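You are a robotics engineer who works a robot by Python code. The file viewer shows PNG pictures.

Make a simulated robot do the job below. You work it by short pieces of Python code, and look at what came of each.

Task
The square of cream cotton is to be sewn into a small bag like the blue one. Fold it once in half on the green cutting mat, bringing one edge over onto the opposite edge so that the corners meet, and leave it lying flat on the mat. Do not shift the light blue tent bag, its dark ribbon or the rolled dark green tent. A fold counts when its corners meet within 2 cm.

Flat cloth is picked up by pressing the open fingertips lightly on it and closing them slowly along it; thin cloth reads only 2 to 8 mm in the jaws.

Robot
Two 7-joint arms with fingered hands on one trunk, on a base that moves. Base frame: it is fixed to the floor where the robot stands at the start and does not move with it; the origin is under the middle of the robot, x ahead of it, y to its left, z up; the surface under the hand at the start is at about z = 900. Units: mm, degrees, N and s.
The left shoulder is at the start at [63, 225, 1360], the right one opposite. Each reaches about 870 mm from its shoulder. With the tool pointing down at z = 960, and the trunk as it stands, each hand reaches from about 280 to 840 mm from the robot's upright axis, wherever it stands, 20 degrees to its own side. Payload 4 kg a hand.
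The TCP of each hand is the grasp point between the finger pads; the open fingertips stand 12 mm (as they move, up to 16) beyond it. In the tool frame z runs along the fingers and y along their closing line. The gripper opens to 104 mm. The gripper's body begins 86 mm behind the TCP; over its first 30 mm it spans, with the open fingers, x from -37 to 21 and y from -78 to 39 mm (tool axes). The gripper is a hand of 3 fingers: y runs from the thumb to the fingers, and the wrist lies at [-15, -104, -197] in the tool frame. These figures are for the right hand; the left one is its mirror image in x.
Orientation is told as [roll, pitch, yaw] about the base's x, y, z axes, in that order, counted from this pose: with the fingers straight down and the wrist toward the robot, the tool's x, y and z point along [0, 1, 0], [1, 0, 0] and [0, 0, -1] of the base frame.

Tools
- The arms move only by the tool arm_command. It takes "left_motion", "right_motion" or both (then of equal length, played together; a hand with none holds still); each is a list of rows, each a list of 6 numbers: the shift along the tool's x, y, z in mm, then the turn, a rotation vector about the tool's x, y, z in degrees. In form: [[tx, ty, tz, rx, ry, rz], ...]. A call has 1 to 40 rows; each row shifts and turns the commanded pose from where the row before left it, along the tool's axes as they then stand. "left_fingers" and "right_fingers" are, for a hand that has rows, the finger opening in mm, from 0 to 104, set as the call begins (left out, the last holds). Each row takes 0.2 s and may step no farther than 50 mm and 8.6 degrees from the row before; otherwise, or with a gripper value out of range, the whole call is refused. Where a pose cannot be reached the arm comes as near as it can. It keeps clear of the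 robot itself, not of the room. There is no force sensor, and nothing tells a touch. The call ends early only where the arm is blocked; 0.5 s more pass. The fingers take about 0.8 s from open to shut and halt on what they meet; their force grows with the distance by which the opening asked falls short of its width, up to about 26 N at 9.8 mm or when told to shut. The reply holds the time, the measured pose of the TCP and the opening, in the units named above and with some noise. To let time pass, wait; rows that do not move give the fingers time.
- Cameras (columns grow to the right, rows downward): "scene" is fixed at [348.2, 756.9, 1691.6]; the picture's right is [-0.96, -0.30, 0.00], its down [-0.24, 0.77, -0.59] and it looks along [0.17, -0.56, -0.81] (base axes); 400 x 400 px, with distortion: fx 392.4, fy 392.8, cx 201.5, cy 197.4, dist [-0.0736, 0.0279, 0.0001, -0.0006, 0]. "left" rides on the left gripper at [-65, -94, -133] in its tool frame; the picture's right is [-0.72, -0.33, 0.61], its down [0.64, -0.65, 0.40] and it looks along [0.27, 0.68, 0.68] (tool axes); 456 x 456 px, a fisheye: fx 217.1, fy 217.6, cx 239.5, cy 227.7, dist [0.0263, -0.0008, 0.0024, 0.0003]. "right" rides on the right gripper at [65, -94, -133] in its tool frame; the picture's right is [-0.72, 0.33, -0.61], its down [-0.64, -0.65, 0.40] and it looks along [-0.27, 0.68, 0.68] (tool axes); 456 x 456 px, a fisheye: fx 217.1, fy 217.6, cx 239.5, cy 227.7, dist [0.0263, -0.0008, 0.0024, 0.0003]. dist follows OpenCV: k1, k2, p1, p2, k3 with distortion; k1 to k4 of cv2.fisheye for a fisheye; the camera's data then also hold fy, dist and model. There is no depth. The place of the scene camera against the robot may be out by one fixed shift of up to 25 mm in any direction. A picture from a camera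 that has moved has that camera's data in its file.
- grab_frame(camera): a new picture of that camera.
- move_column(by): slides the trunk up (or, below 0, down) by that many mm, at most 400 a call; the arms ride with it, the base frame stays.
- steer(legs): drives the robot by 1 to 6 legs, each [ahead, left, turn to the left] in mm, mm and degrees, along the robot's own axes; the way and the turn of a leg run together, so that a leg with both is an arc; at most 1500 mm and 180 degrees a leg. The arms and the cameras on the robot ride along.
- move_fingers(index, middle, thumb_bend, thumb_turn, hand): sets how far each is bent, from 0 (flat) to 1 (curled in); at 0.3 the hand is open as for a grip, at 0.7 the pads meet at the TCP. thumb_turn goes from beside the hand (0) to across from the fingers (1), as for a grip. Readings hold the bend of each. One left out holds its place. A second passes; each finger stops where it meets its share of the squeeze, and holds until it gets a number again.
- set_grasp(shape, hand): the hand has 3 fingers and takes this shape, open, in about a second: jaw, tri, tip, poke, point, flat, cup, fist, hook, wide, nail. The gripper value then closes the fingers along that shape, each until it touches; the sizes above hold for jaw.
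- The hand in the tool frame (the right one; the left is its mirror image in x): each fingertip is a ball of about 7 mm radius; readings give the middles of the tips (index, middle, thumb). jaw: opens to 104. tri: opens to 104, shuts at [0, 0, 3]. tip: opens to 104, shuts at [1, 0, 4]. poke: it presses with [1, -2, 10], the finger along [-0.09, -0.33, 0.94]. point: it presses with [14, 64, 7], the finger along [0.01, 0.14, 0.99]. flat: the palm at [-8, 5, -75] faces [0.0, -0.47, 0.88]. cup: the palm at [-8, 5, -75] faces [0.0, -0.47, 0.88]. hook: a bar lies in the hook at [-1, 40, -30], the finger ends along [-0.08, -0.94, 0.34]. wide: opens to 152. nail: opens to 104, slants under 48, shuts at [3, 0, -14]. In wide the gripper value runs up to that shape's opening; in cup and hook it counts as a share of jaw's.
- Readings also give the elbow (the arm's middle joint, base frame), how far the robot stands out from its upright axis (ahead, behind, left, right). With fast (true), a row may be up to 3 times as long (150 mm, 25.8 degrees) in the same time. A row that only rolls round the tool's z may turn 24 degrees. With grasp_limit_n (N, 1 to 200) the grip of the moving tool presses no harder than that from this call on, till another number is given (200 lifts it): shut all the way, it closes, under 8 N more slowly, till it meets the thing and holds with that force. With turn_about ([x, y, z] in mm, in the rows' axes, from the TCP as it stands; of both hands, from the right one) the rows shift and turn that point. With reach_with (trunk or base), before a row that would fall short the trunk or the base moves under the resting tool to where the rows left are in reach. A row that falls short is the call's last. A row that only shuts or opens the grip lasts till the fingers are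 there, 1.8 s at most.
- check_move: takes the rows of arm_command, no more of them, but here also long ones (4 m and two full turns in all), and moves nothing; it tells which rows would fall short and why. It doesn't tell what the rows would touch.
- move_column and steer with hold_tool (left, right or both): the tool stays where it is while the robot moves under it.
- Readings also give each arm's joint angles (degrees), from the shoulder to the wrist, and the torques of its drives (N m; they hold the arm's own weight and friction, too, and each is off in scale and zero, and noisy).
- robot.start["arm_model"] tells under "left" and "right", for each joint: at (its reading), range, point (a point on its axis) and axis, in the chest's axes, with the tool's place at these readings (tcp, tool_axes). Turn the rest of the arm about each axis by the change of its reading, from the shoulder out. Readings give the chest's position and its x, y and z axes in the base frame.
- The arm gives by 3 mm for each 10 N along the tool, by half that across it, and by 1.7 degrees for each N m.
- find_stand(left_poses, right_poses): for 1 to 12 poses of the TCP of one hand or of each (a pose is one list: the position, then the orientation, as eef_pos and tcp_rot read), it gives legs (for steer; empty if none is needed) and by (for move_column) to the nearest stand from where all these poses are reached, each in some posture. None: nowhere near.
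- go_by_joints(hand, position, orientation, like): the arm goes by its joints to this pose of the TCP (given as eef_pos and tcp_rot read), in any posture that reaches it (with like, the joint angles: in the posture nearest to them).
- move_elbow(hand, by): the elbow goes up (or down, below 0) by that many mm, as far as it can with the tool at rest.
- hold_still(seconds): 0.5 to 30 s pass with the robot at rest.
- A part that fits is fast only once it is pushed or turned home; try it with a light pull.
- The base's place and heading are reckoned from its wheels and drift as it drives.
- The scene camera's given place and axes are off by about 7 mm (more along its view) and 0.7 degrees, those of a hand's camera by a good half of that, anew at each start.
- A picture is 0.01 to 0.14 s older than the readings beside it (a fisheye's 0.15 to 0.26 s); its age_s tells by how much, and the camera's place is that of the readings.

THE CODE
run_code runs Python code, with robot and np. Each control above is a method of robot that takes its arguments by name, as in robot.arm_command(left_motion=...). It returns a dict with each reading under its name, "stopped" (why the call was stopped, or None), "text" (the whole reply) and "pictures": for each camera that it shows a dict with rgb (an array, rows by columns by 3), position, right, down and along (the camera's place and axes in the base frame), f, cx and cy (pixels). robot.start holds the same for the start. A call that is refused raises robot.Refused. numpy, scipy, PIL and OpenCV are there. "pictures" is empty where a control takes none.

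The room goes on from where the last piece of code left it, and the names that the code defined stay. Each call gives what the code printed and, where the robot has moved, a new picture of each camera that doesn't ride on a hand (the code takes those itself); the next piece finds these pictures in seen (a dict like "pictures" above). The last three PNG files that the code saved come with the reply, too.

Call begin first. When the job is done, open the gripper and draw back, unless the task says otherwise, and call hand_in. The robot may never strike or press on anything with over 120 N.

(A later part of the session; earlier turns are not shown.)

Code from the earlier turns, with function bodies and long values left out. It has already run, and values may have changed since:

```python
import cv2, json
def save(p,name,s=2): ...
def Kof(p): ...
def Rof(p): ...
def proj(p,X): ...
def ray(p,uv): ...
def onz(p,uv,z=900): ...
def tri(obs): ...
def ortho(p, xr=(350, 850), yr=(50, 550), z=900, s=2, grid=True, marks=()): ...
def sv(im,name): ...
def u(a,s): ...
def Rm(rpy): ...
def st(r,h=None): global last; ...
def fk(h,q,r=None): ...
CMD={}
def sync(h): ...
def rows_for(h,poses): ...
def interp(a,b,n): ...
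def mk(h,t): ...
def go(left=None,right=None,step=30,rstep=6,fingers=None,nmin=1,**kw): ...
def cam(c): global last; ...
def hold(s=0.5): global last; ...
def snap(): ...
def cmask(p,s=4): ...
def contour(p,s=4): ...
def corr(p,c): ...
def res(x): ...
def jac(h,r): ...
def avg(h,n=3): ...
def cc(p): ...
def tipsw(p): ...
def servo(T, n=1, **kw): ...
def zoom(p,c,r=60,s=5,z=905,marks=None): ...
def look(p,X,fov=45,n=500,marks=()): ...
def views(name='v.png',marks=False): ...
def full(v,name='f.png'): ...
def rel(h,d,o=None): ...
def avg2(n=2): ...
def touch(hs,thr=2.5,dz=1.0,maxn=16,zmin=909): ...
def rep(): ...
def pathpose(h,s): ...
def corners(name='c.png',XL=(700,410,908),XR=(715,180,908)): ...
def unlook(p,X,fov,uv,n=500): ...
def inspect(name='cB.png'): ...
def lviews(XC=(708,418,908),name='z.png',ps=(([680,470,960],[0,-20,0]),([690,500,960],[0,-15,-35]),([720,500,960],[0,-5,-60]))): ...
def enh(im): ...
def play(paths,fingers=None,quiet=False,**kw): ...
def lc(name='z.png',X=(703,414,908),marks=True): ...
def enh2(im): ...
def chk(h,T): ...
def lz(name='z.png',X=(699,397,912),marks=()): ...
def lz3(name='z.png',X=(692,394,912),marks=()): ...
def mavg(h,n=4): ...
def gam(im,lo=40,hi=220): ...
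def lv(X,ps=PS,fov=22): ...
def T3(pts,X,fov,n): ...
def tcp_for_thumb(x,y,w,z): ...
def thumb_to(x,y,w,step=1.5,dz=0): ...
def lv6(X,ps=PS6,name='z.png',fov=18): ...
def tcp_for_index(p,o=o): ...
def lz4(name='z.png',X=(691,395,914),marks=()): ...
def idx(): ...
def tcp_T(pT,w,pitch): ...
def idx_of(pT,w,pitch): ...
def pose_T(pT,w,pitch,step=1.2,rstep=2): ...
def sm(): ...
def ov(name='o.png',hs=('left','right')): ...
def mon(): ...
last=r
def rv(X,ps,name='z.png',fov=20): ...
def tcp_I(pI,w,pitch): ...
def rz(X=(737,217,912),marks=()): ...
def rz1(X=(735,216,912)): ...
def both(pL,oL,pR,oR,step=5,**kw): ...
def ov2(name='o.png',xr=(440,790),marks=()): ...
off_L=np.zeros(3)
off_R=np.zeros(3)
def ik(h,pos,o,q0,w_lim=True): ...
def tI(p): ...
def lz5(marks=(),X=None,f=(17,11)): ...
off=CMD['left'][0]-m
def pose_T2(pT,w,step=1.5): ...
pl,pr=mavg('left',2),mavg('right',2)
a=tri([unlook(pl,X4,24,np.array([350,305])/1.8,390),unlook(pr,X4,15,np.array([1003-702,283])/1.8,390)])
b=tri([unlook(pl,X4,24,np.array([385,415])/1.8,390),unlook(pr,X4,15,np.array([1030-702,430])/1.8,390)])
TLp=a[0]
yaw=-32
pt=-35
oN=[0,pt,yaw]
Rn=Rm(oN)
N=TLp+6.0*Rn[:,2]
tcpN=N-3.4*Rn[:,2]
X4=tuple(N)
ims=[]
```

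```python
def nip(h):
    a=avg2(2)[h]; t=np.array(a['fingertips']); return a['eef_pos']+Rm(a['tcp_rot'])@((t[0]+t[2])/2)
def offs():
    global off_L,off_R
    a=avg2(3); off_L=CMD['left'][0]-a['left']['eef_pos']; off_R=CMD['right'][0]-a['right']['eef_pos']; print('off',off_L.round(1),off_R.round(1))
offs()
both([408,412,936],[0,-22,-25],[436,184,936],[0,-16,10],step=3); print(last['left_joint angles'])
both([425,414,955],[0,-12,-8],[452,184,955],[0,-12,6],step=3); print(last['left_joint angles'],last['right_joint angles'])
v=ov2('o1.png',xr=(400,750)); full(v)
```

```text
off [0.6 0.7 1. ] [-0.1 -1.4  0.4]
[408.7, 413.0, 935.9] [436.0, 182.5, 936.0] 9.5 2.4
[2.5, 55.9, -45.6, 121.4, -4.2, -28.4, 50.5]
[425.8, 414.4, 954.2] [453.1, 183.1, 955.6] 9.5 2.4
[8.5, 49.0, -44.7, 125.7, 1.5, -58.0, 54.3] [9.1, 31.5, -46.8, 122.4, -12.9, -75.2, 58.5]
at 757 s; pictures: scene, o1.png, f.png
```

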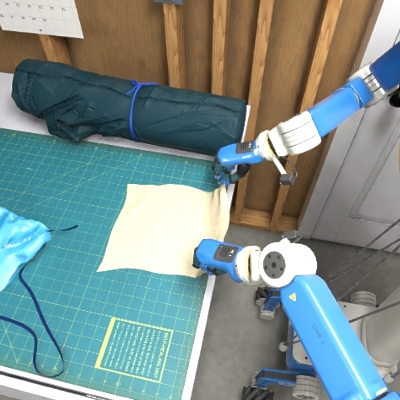

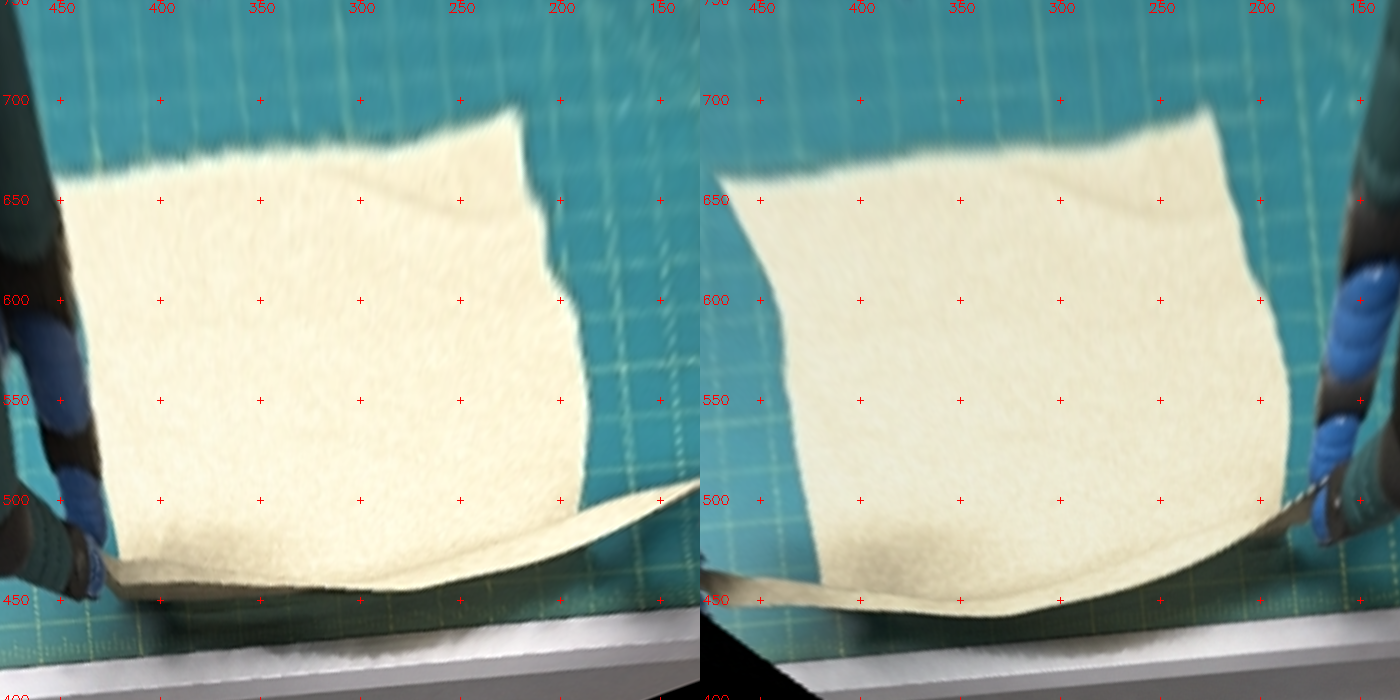

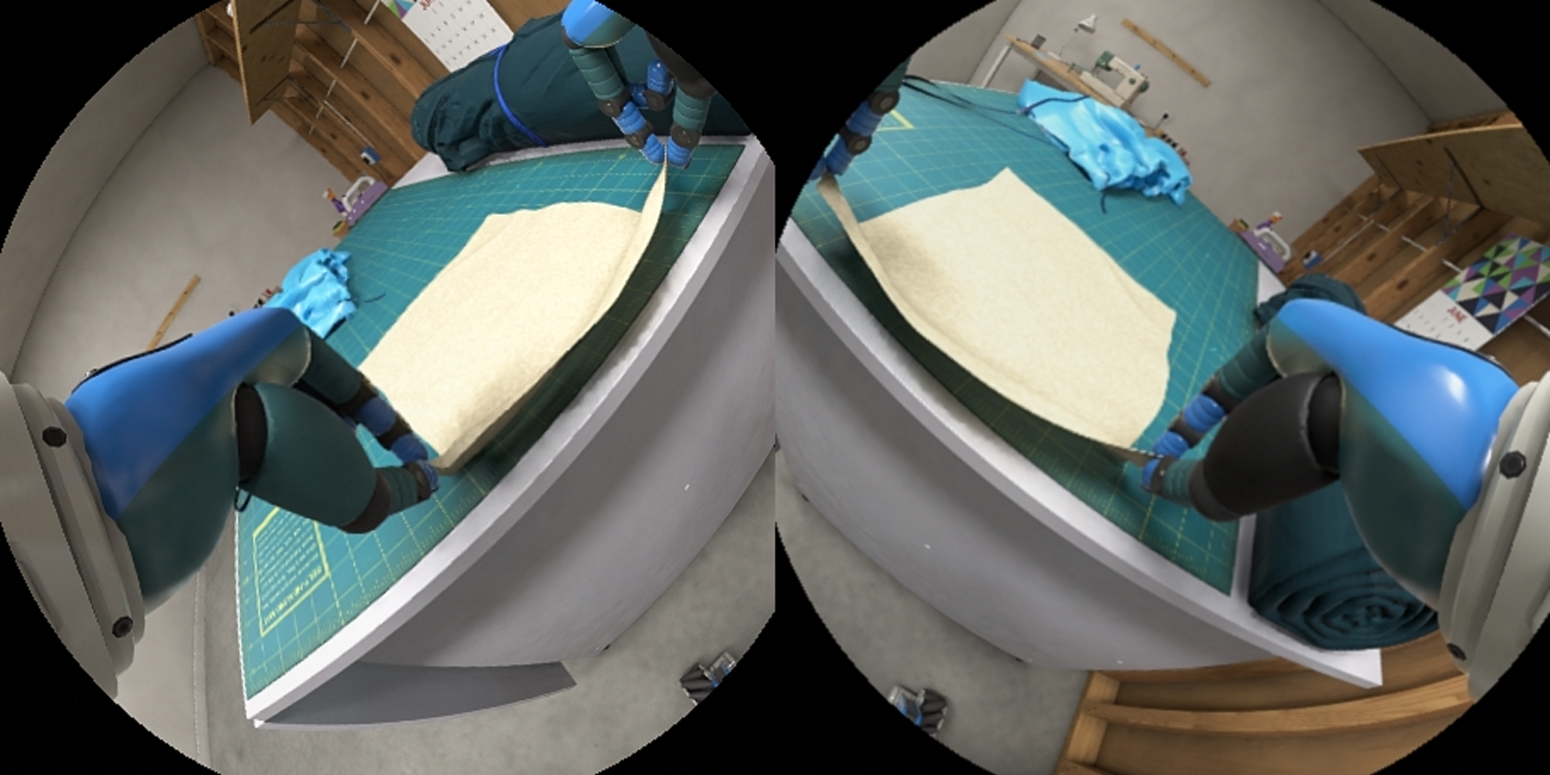

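```python
FL=np.array([660,470.]); FR=np.array([695,224.]); NL=np.array([390,420.]); NR=np.array([424,180.])
def arc(th,FL,FR):
    out={}
    for h,F,Nn,sg,y0,y1 in [('left',FL,NL,-1,-8,20),('right',FR,NR,1,6,0)]:
        c=(F+Nn)/2; hv=(F-Nn)/2; L_=np.linalg.norm(hv); n=hv/L_; t=np.array([-n[1],n[0]])
        xy=c+n*(L_-6)*np.cos(np.radians(th))+sg*5*t
        z=915+106*np.sin(np.radians(th)); s=np.clip((150-th)/130,0,1)
        out[h]=(np.array([xy[0],xy[1],z])+(off_L if h=='left' else off_R),Rm([0,-12+17*s,y0+(y1-y0)*s]))
    return out
print({h:p[0].round() for h,p in arc(140,FL,FR).items()})
A0=arc(140,FL,FR); go(left=A0['left'],right=A0['right'],step=5,rstep=2,quiet=True)
ps=[arc(t,FL,FR) for t in np.linspace(140,60,29)[1:]]
play({h:[p[h] for p in ps] for h in ['left','right']}); print(last['left_joint angles'],last['right_joint angles'])
v=ov2('o1.png',xr=(470,750),marks=[FL,FR]); full(v)
```

```text
{'left': array([428., 422., 984.]), 'right': array([459., 189., 984.])}
  left t 765.5 [590.8, 452.5, 1006.6] [0.0, -0.3, 11.2] err [-0.3 -0.2 -1.2] w 9.1
  right t 765.5 [621.8, 217.7, 1006.6] [0.3, -0.7, 2.3] err [-1.6  1.6 -0.6] w 2.4
[36.2, 37.1, -38.4, 96.5, 22.7, -76.4, 52.1] [37.4, 19.6, -34.3, 89.8, 11.1, -80.8, 46.8]
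at 766 s; pictures: scene, o1.png, f.png
```

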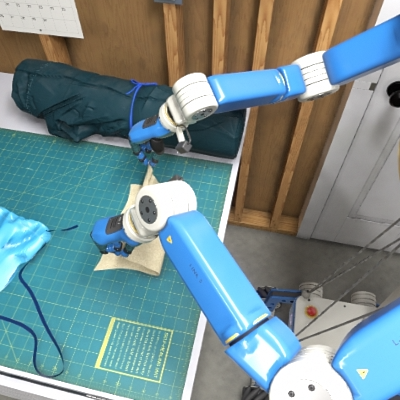

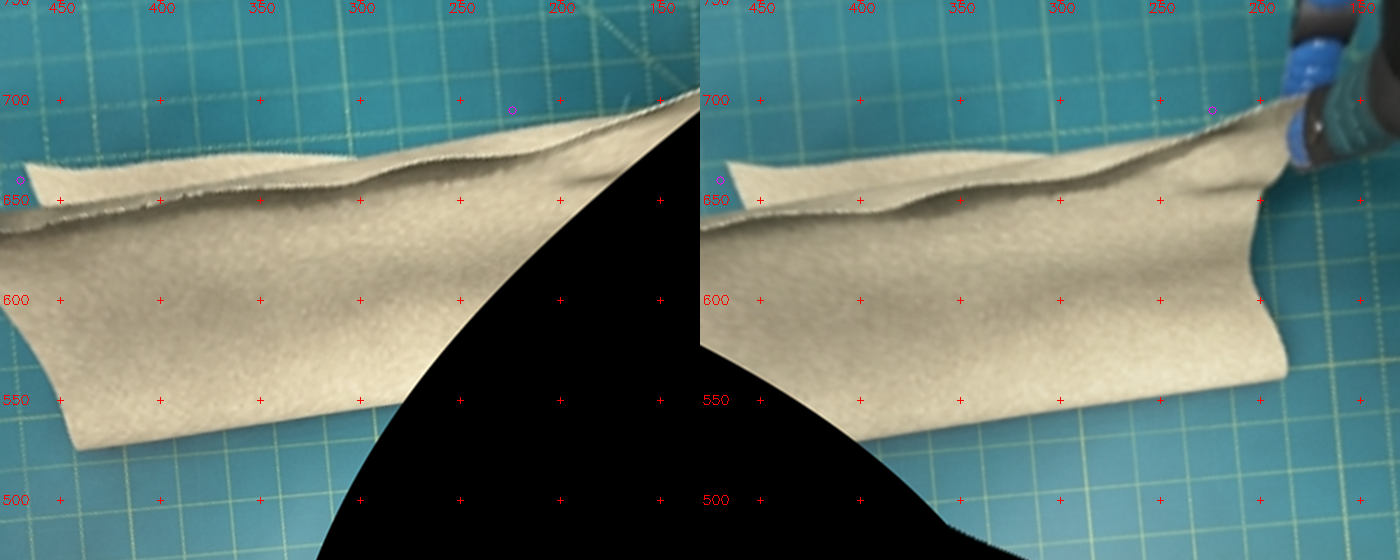

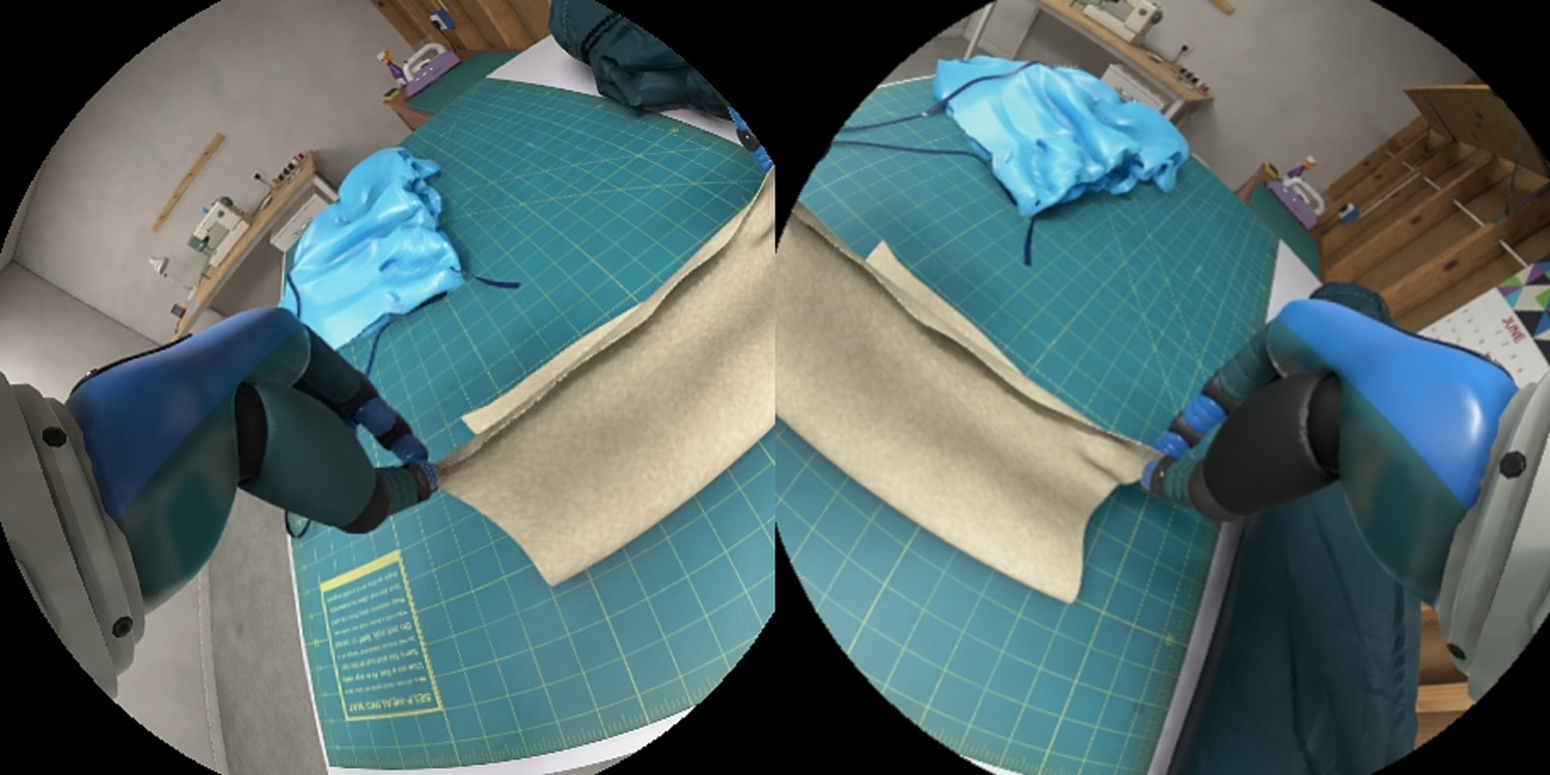

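```python
v=ov2('o.png')
s=cam('scene'); s2=dict(s); s2['position']=np.array(s['position'])-np.array([21,-2,0])
sv(np.hstack([cv2.resize(s['rgb'],(800,800),interpolation=cv2.INTER_CUBIC),ortho(s2,(400,800),(100,500),900,2)]),'s.png')
print(NL,NR)
```

```text
[390. 420.] [424. 180.]
at 767 s; pictures: scene, o.png, s.png
```

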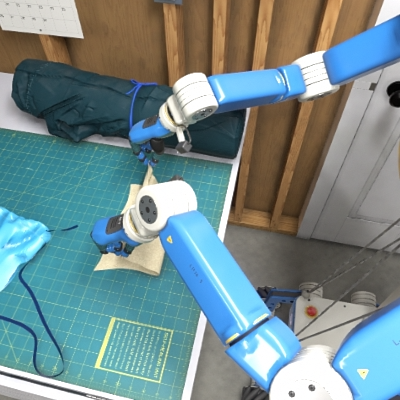

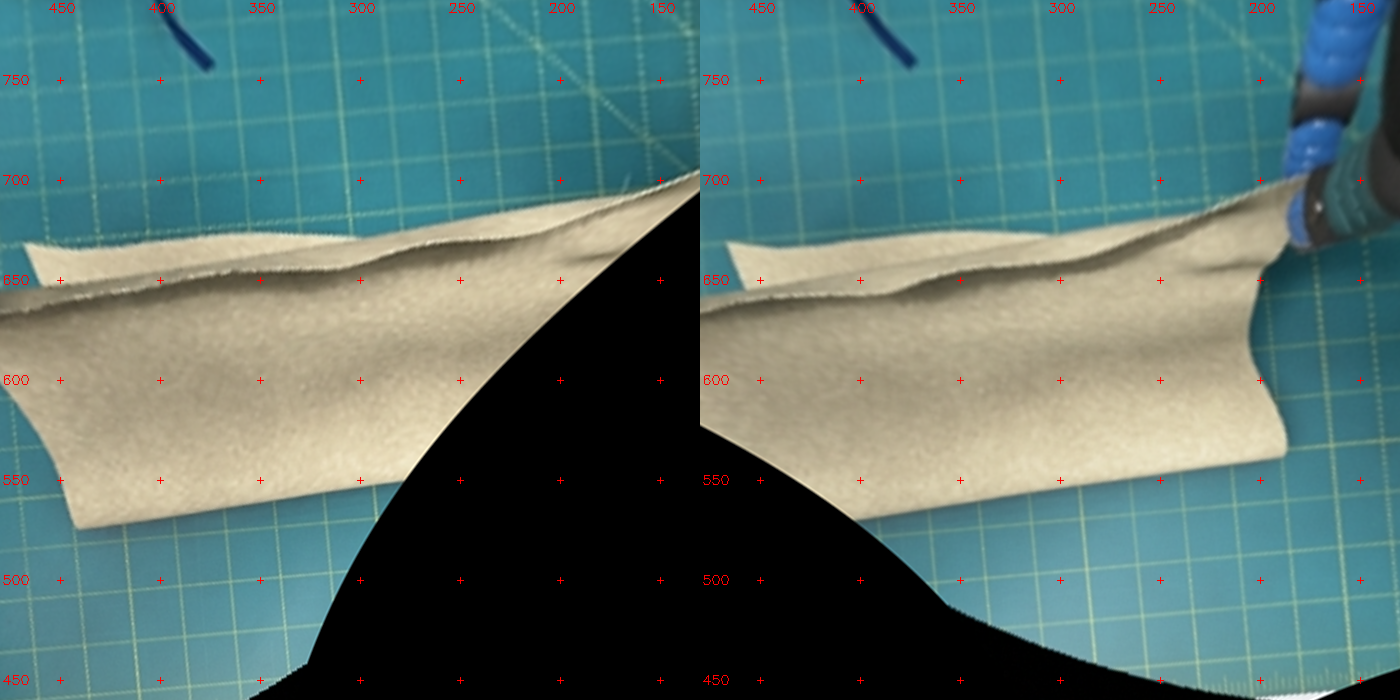

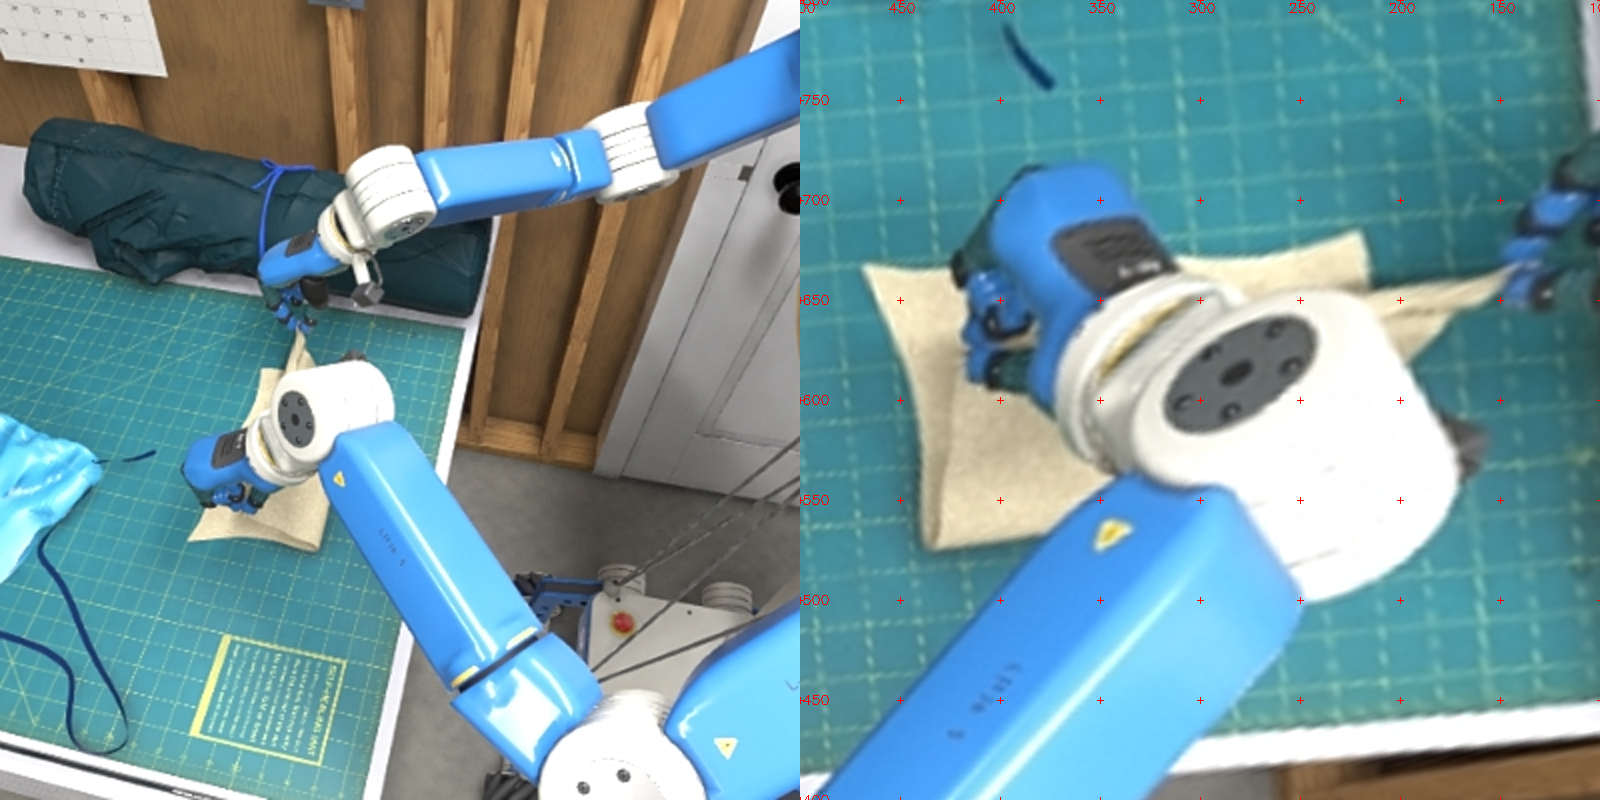

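```python
FL=np.array([668.5,467.]); FR=np.array([686.5,220.])
ps=[arc(th,FL,FR) for th in np.arange(58,41,-2)]
for p in (ps[0],ps[-1]): print({h:p[h][0].round(1) for h in p})
play({h:[p[h] for p in ps] for h in ['left','right']})
v=ov2('o.png')
def sc(name='s.png'):
    s=cam('scene'); s2=dict(s); s2['position']=np.array(s['position'])-np.array([21,-2,0])
    sv(np.hstack([cv2.resize(s['rgb'][100:340,40:280],(800,800),interpolation=cv2.INTER_CUBIC),ortho(s2,(400,800),(100,500),900,2)]),name); return s
sc(); v=views()
```

```text
{'left': array([ 601.4,  451.2, 1005.9]), 'right': array([ 620.8,  213.7, 1005.3])}
{'left': array([629.8, 456. , 986.9]), 'right': array([647.5, 217.7, 986.3])}
  left t 768.8 [629.6, 456.2, 984.8] [-0.2, 1.8, 15.2] err [-0.2  0.2 -2.1] w 9.1
  right t 768.8 [648.0, 216.9, 986.7] [0.2, 1.8, 1.3] err [ 0.5 -0.8  0.4] w 2.4
at 769 s; pictures: scene, o.png, s.png, v.png
```

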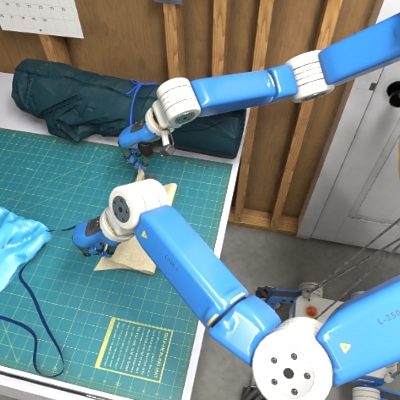

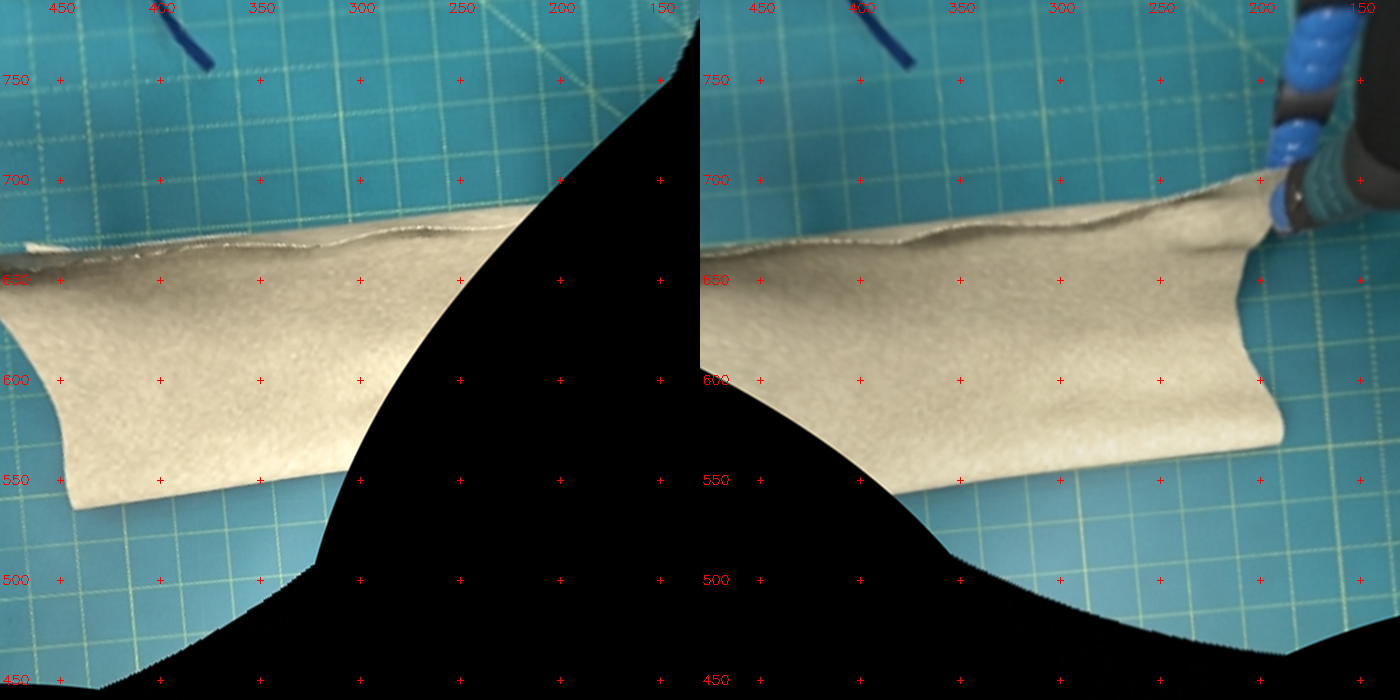

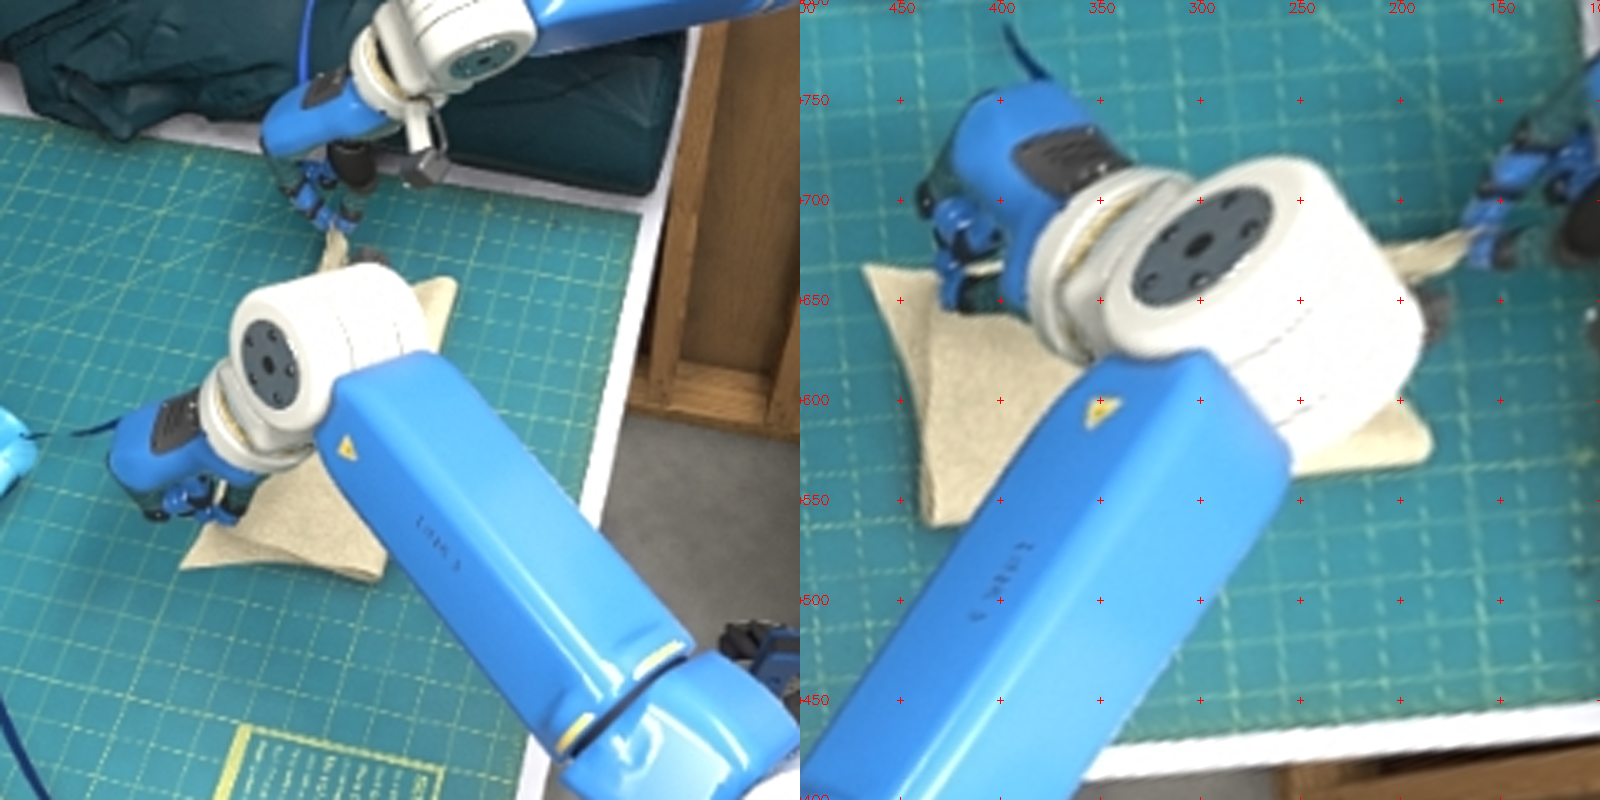

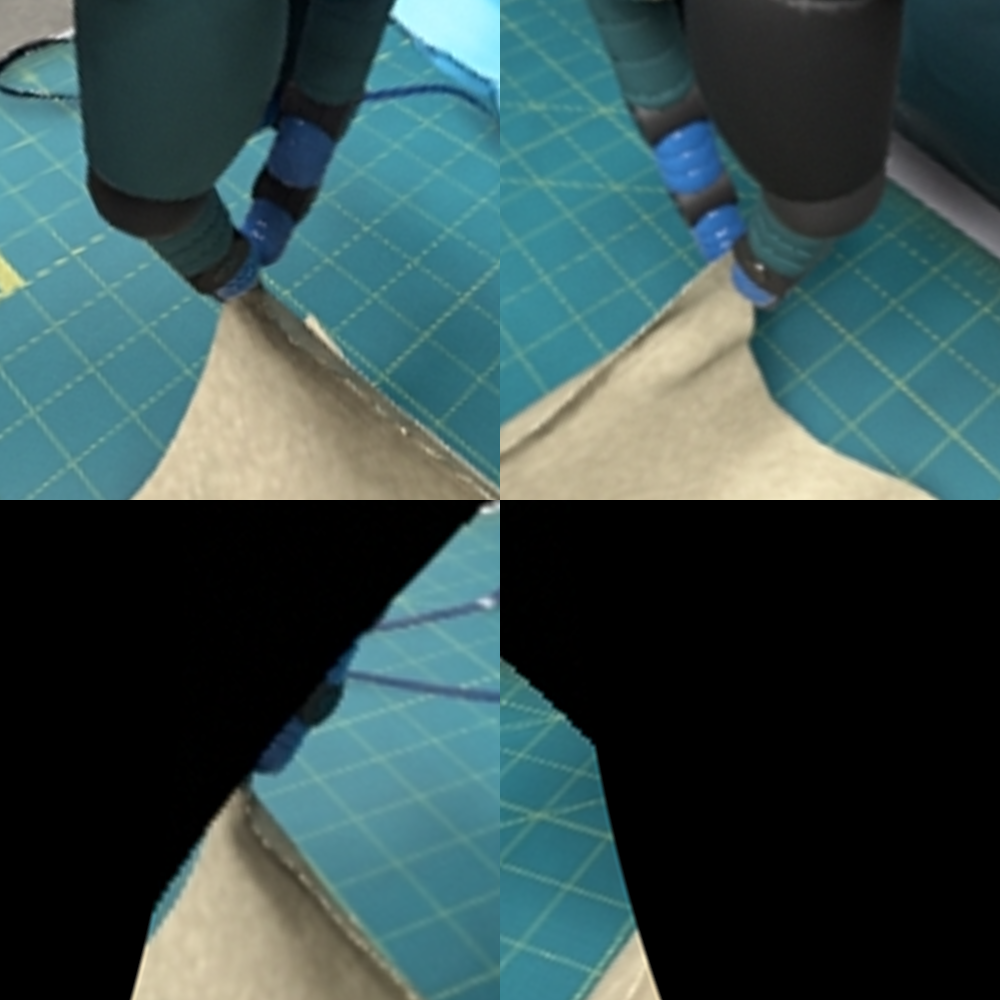

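```python
ps=[arc(th,FL,FR) for th in np.arange(40,23,-2)]
for i,p in enumerate(ps):
    k=(i+1)/len(ps)
    p['left'][0][1]-=1.0*k; p['right'][0][1]+=1.5*k
for p in (ps[0],ps[-1]): print({h:p[h][0].round(1) for h in p})
play({h:[p[h] for p in ps] for h in ['left','right']})
v=ov2('o.png'); sc(); v=views()
```

```text
{'left': array([632.8, 456.4, 984.1]), 'right': array([650.4, 218.3, 983.5])}
{'left': array([652.5, 458.8, 959.1]), 'right': array([668.9, 222.5, 958.5])}
  left t 771.7 [653.6, 459.4, 956.3] [-0.3, 4.2, 18.9] err [ 1.1  0.6 -2.8] w 9.1
  right t 771.7 [669.7, 224.2, 959.2] [0.0, 3.7, 0.6] err [0.8 1.7 0.7] w 2.4
at 772 s; pictures: scene, o.png, s.png, v.png
```

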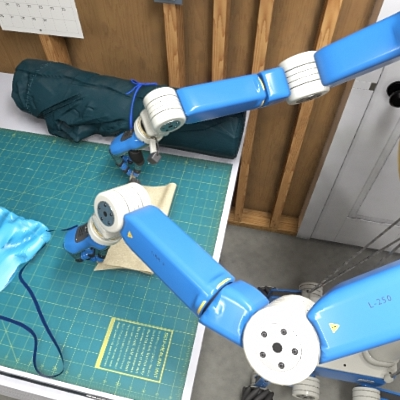

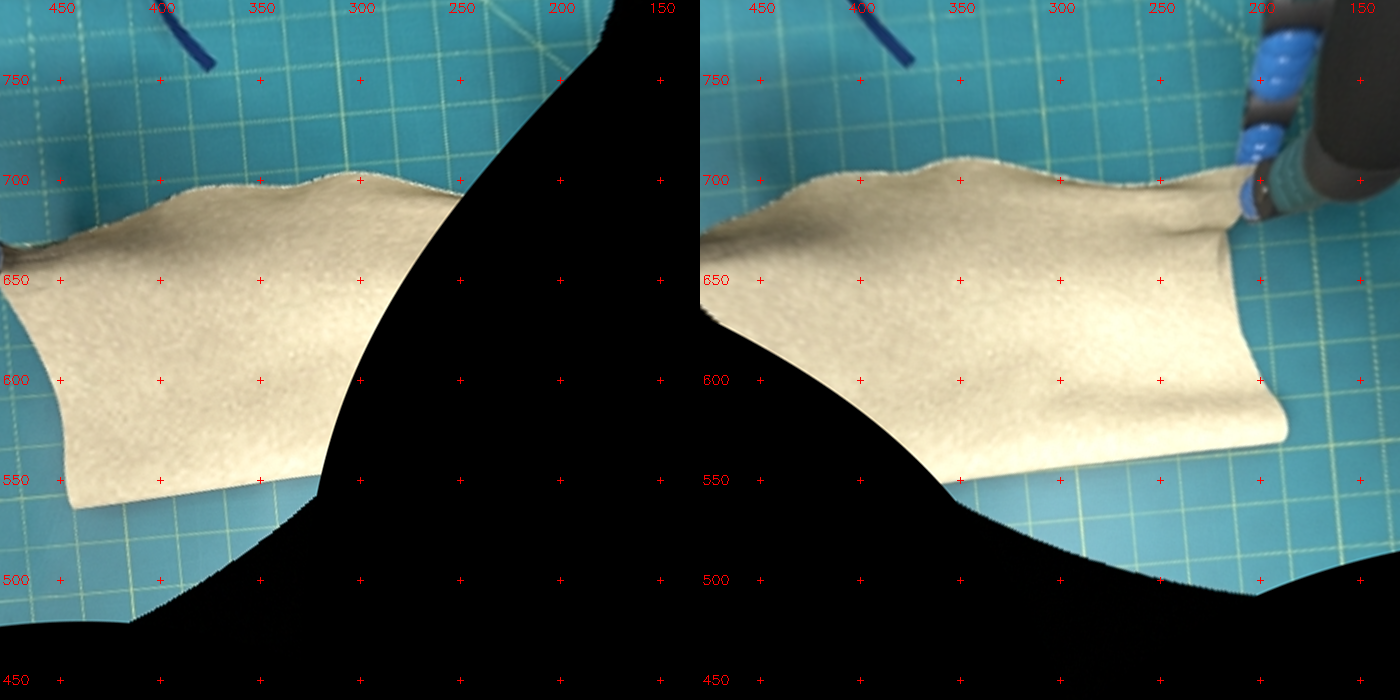

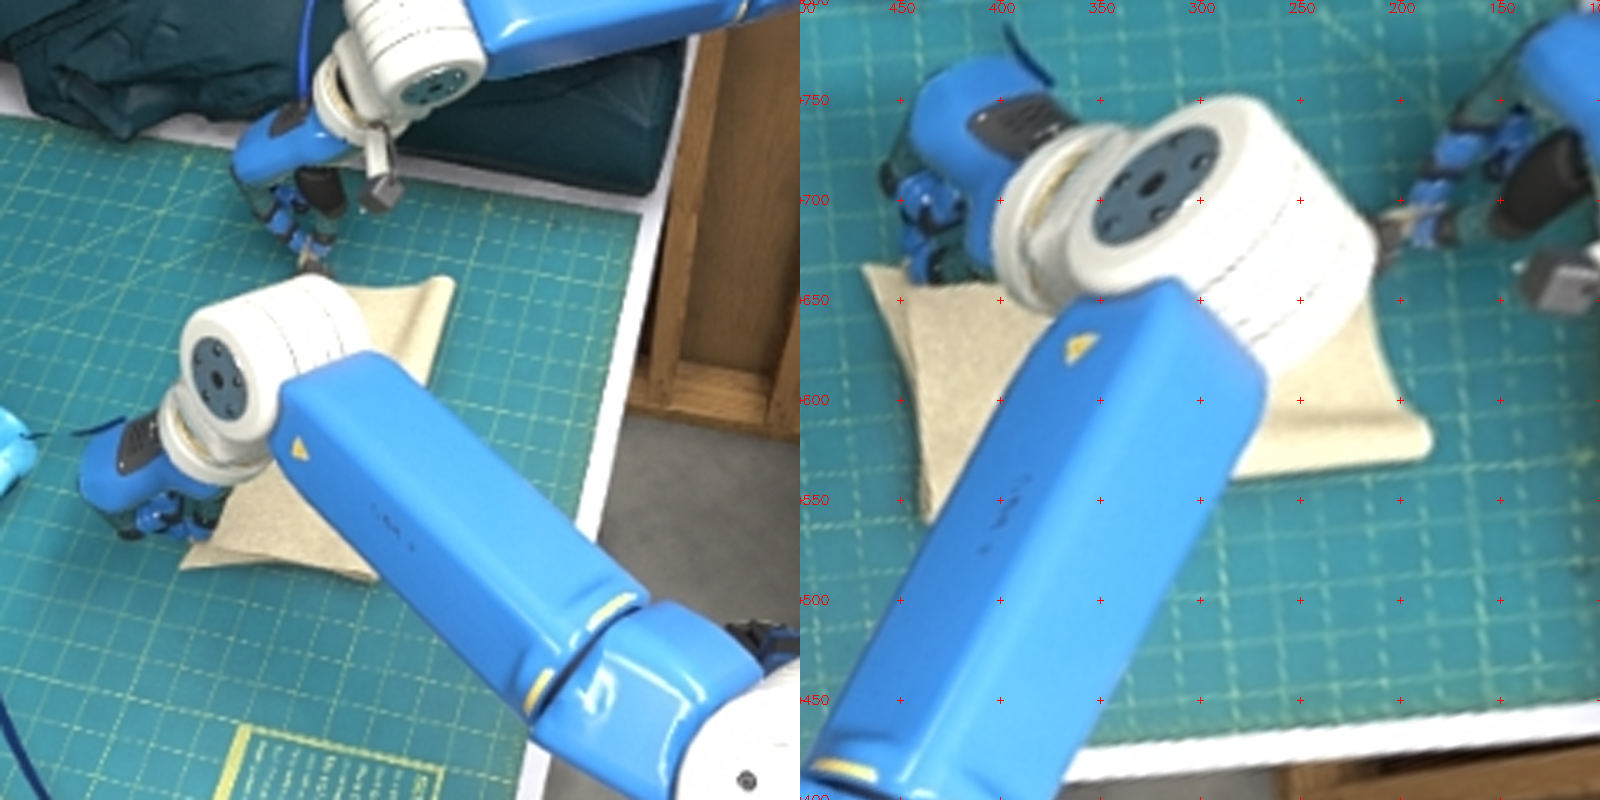

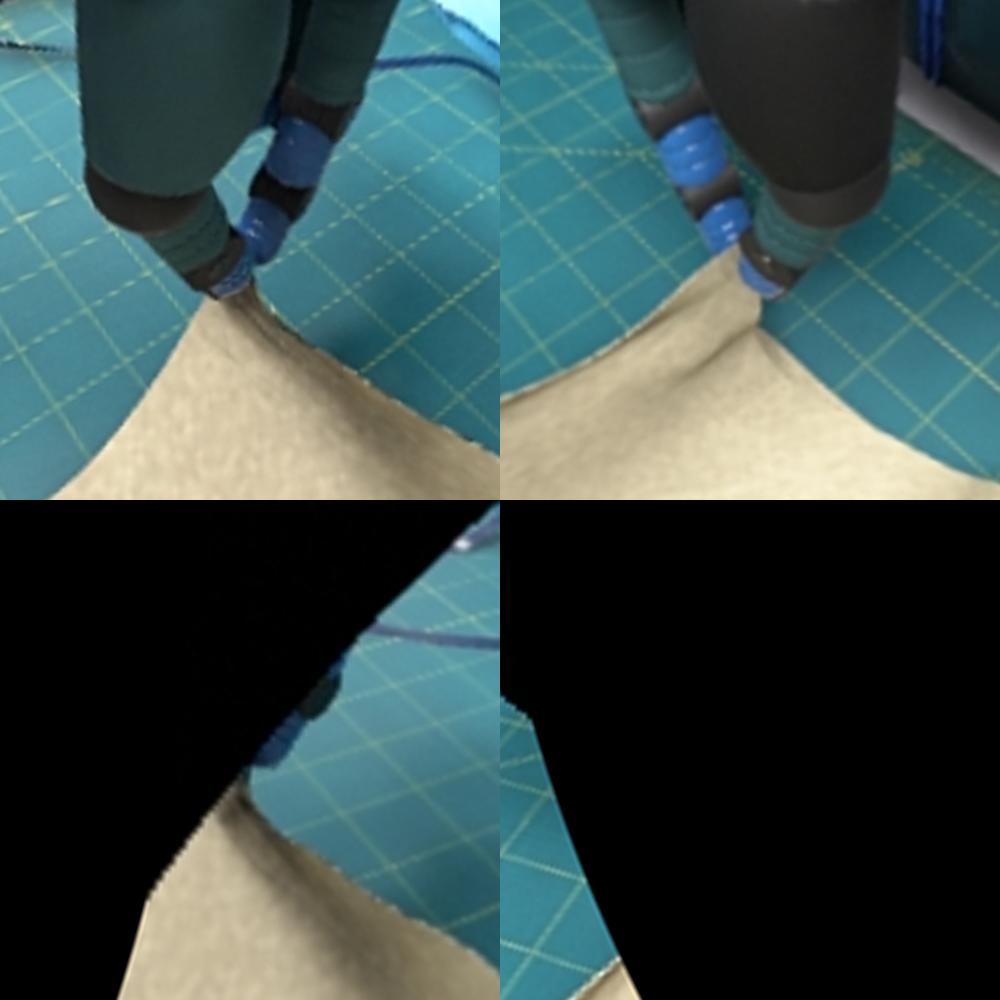

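```python
go(left=(CMD['left'][0],[0,4,-6]),rstep=2)
v=ov2('o.png'); s=sc(); v=views()
print(cc(v['right'])['position'],cc(v['left'])['position'])
```

```text
left t 775.3 [653.1, 458.9, 956.8] [-0.1, 4.0, -5.9] err [ 0.6  0.1 -2.3] w 9.1
[ 585.98704308  285.59743337 1099.61672727] [ 562.13288395  402.30361273 1094.74977125]
at 776 s; pictures: scene, o.png, s.png, v.png
```

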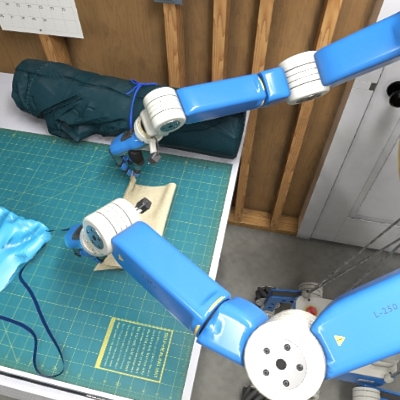

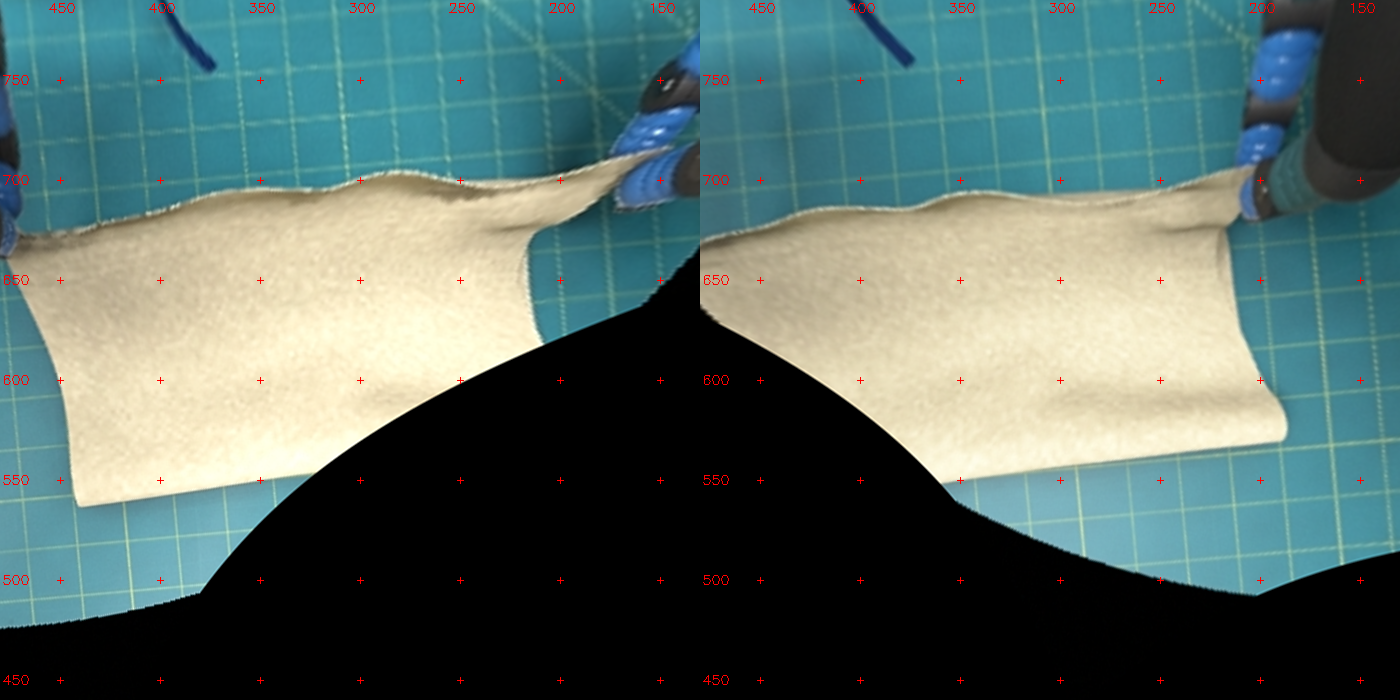

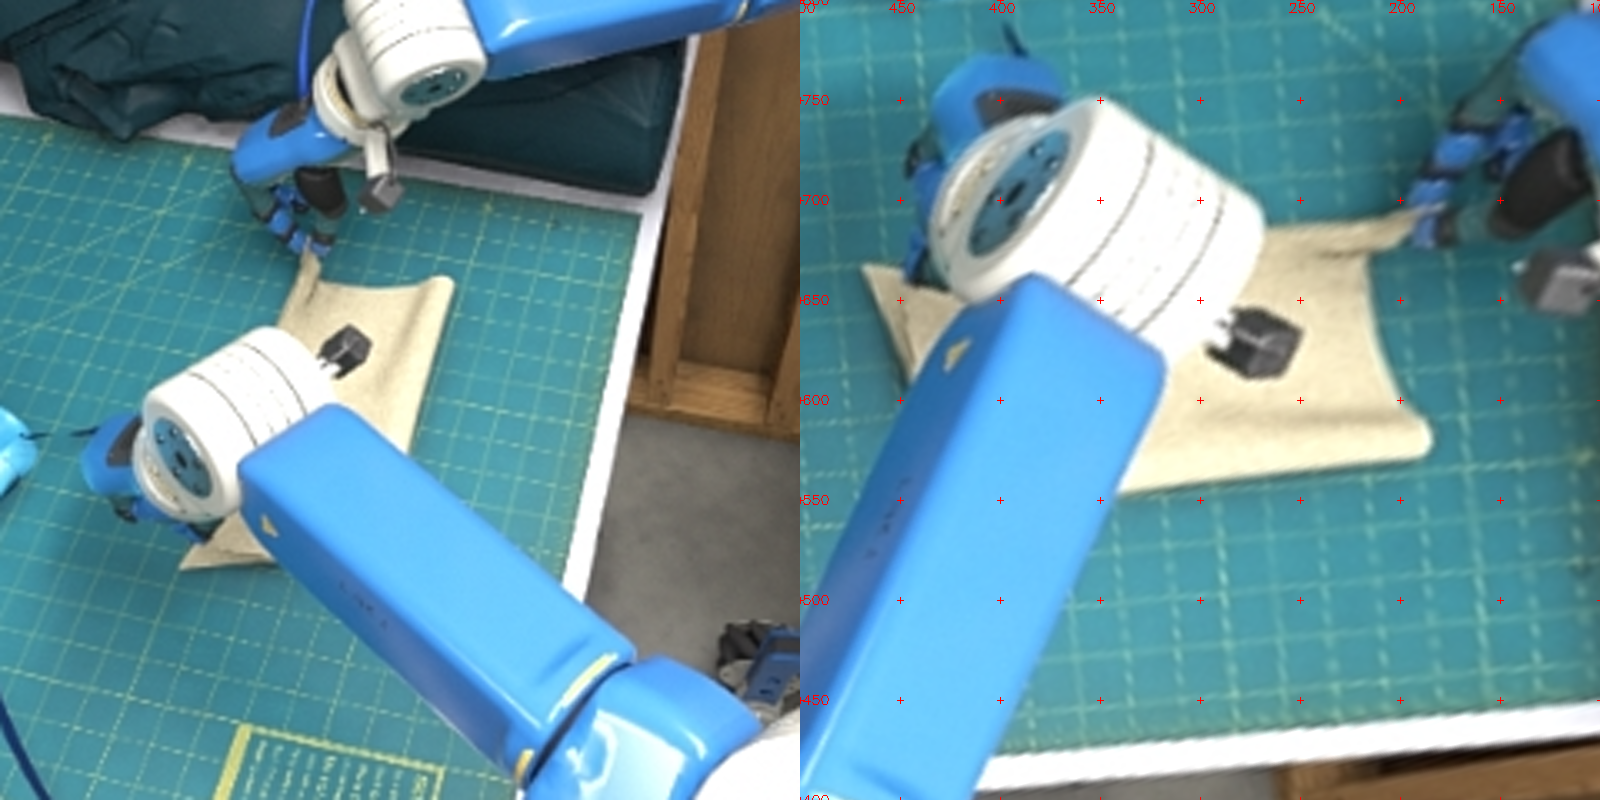

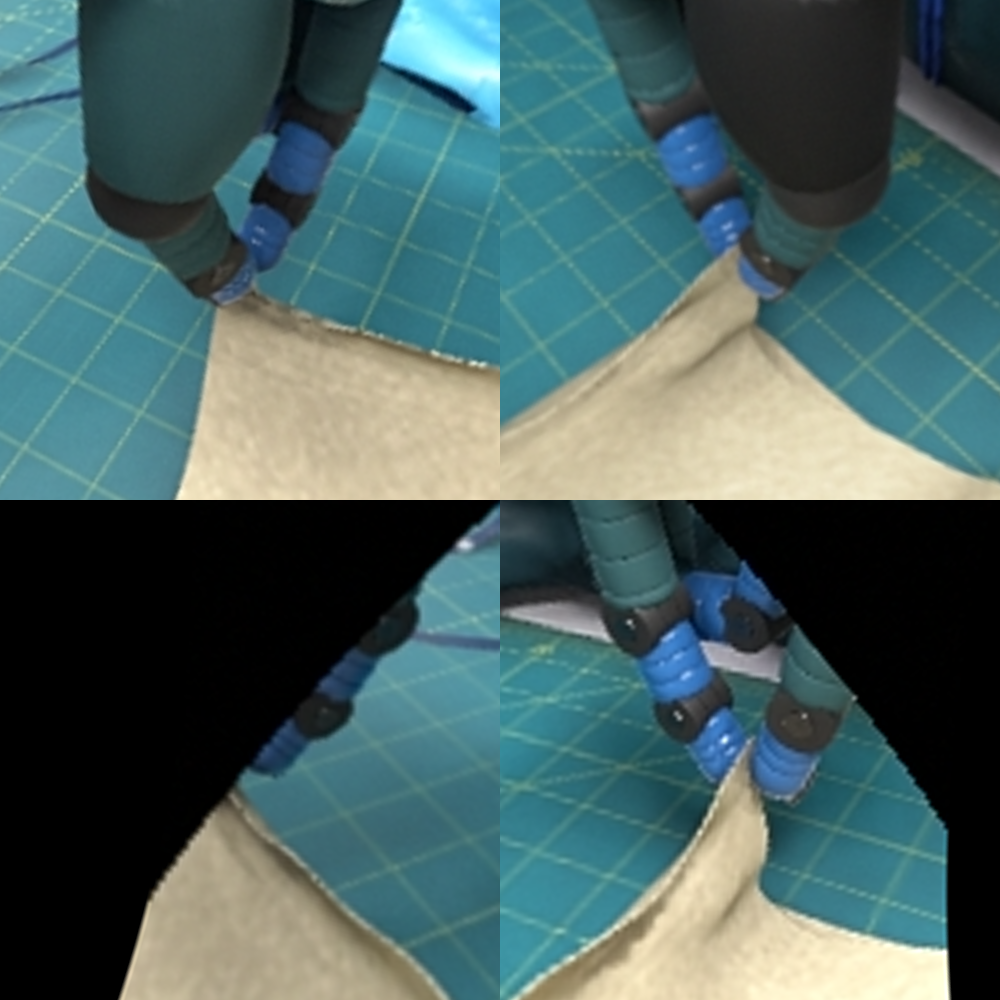

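```python
offs()
for pl,pr,pt in [((630,454,985),(650,220,990),2),((598,449,1008),(615,214,1018),0),((560,443,1027),(574,207,1035),-2),((524.5,437,1036),(534.6,201,1040),-4)]:
    both(pl,[0,pt,-6],pr,[0,pt,3],step=6)
v=ov2('o.png'); s=sc(); v=views()
```

```text
off [-0.6 -0.1  2.4] [-0.8 -1.7 -0.5]
[629.5, 454.3, 985.1] [649.7, 218.9, 989.9] 9.1 2.4
[597.1, 449.4, 1010.1] [613.0, 212.3, 1018.2] 9.1 2.4
[556.9, 443.9, 1029.7] [572.8, 206.6, 1033.9] 9.1 2.4
[523.1, 438.0, 1037.3] [533.8, 198.1, 1038.9] 9.1 2.4
at 787 s; pictures: scene, o.png, s.png, v.png
```

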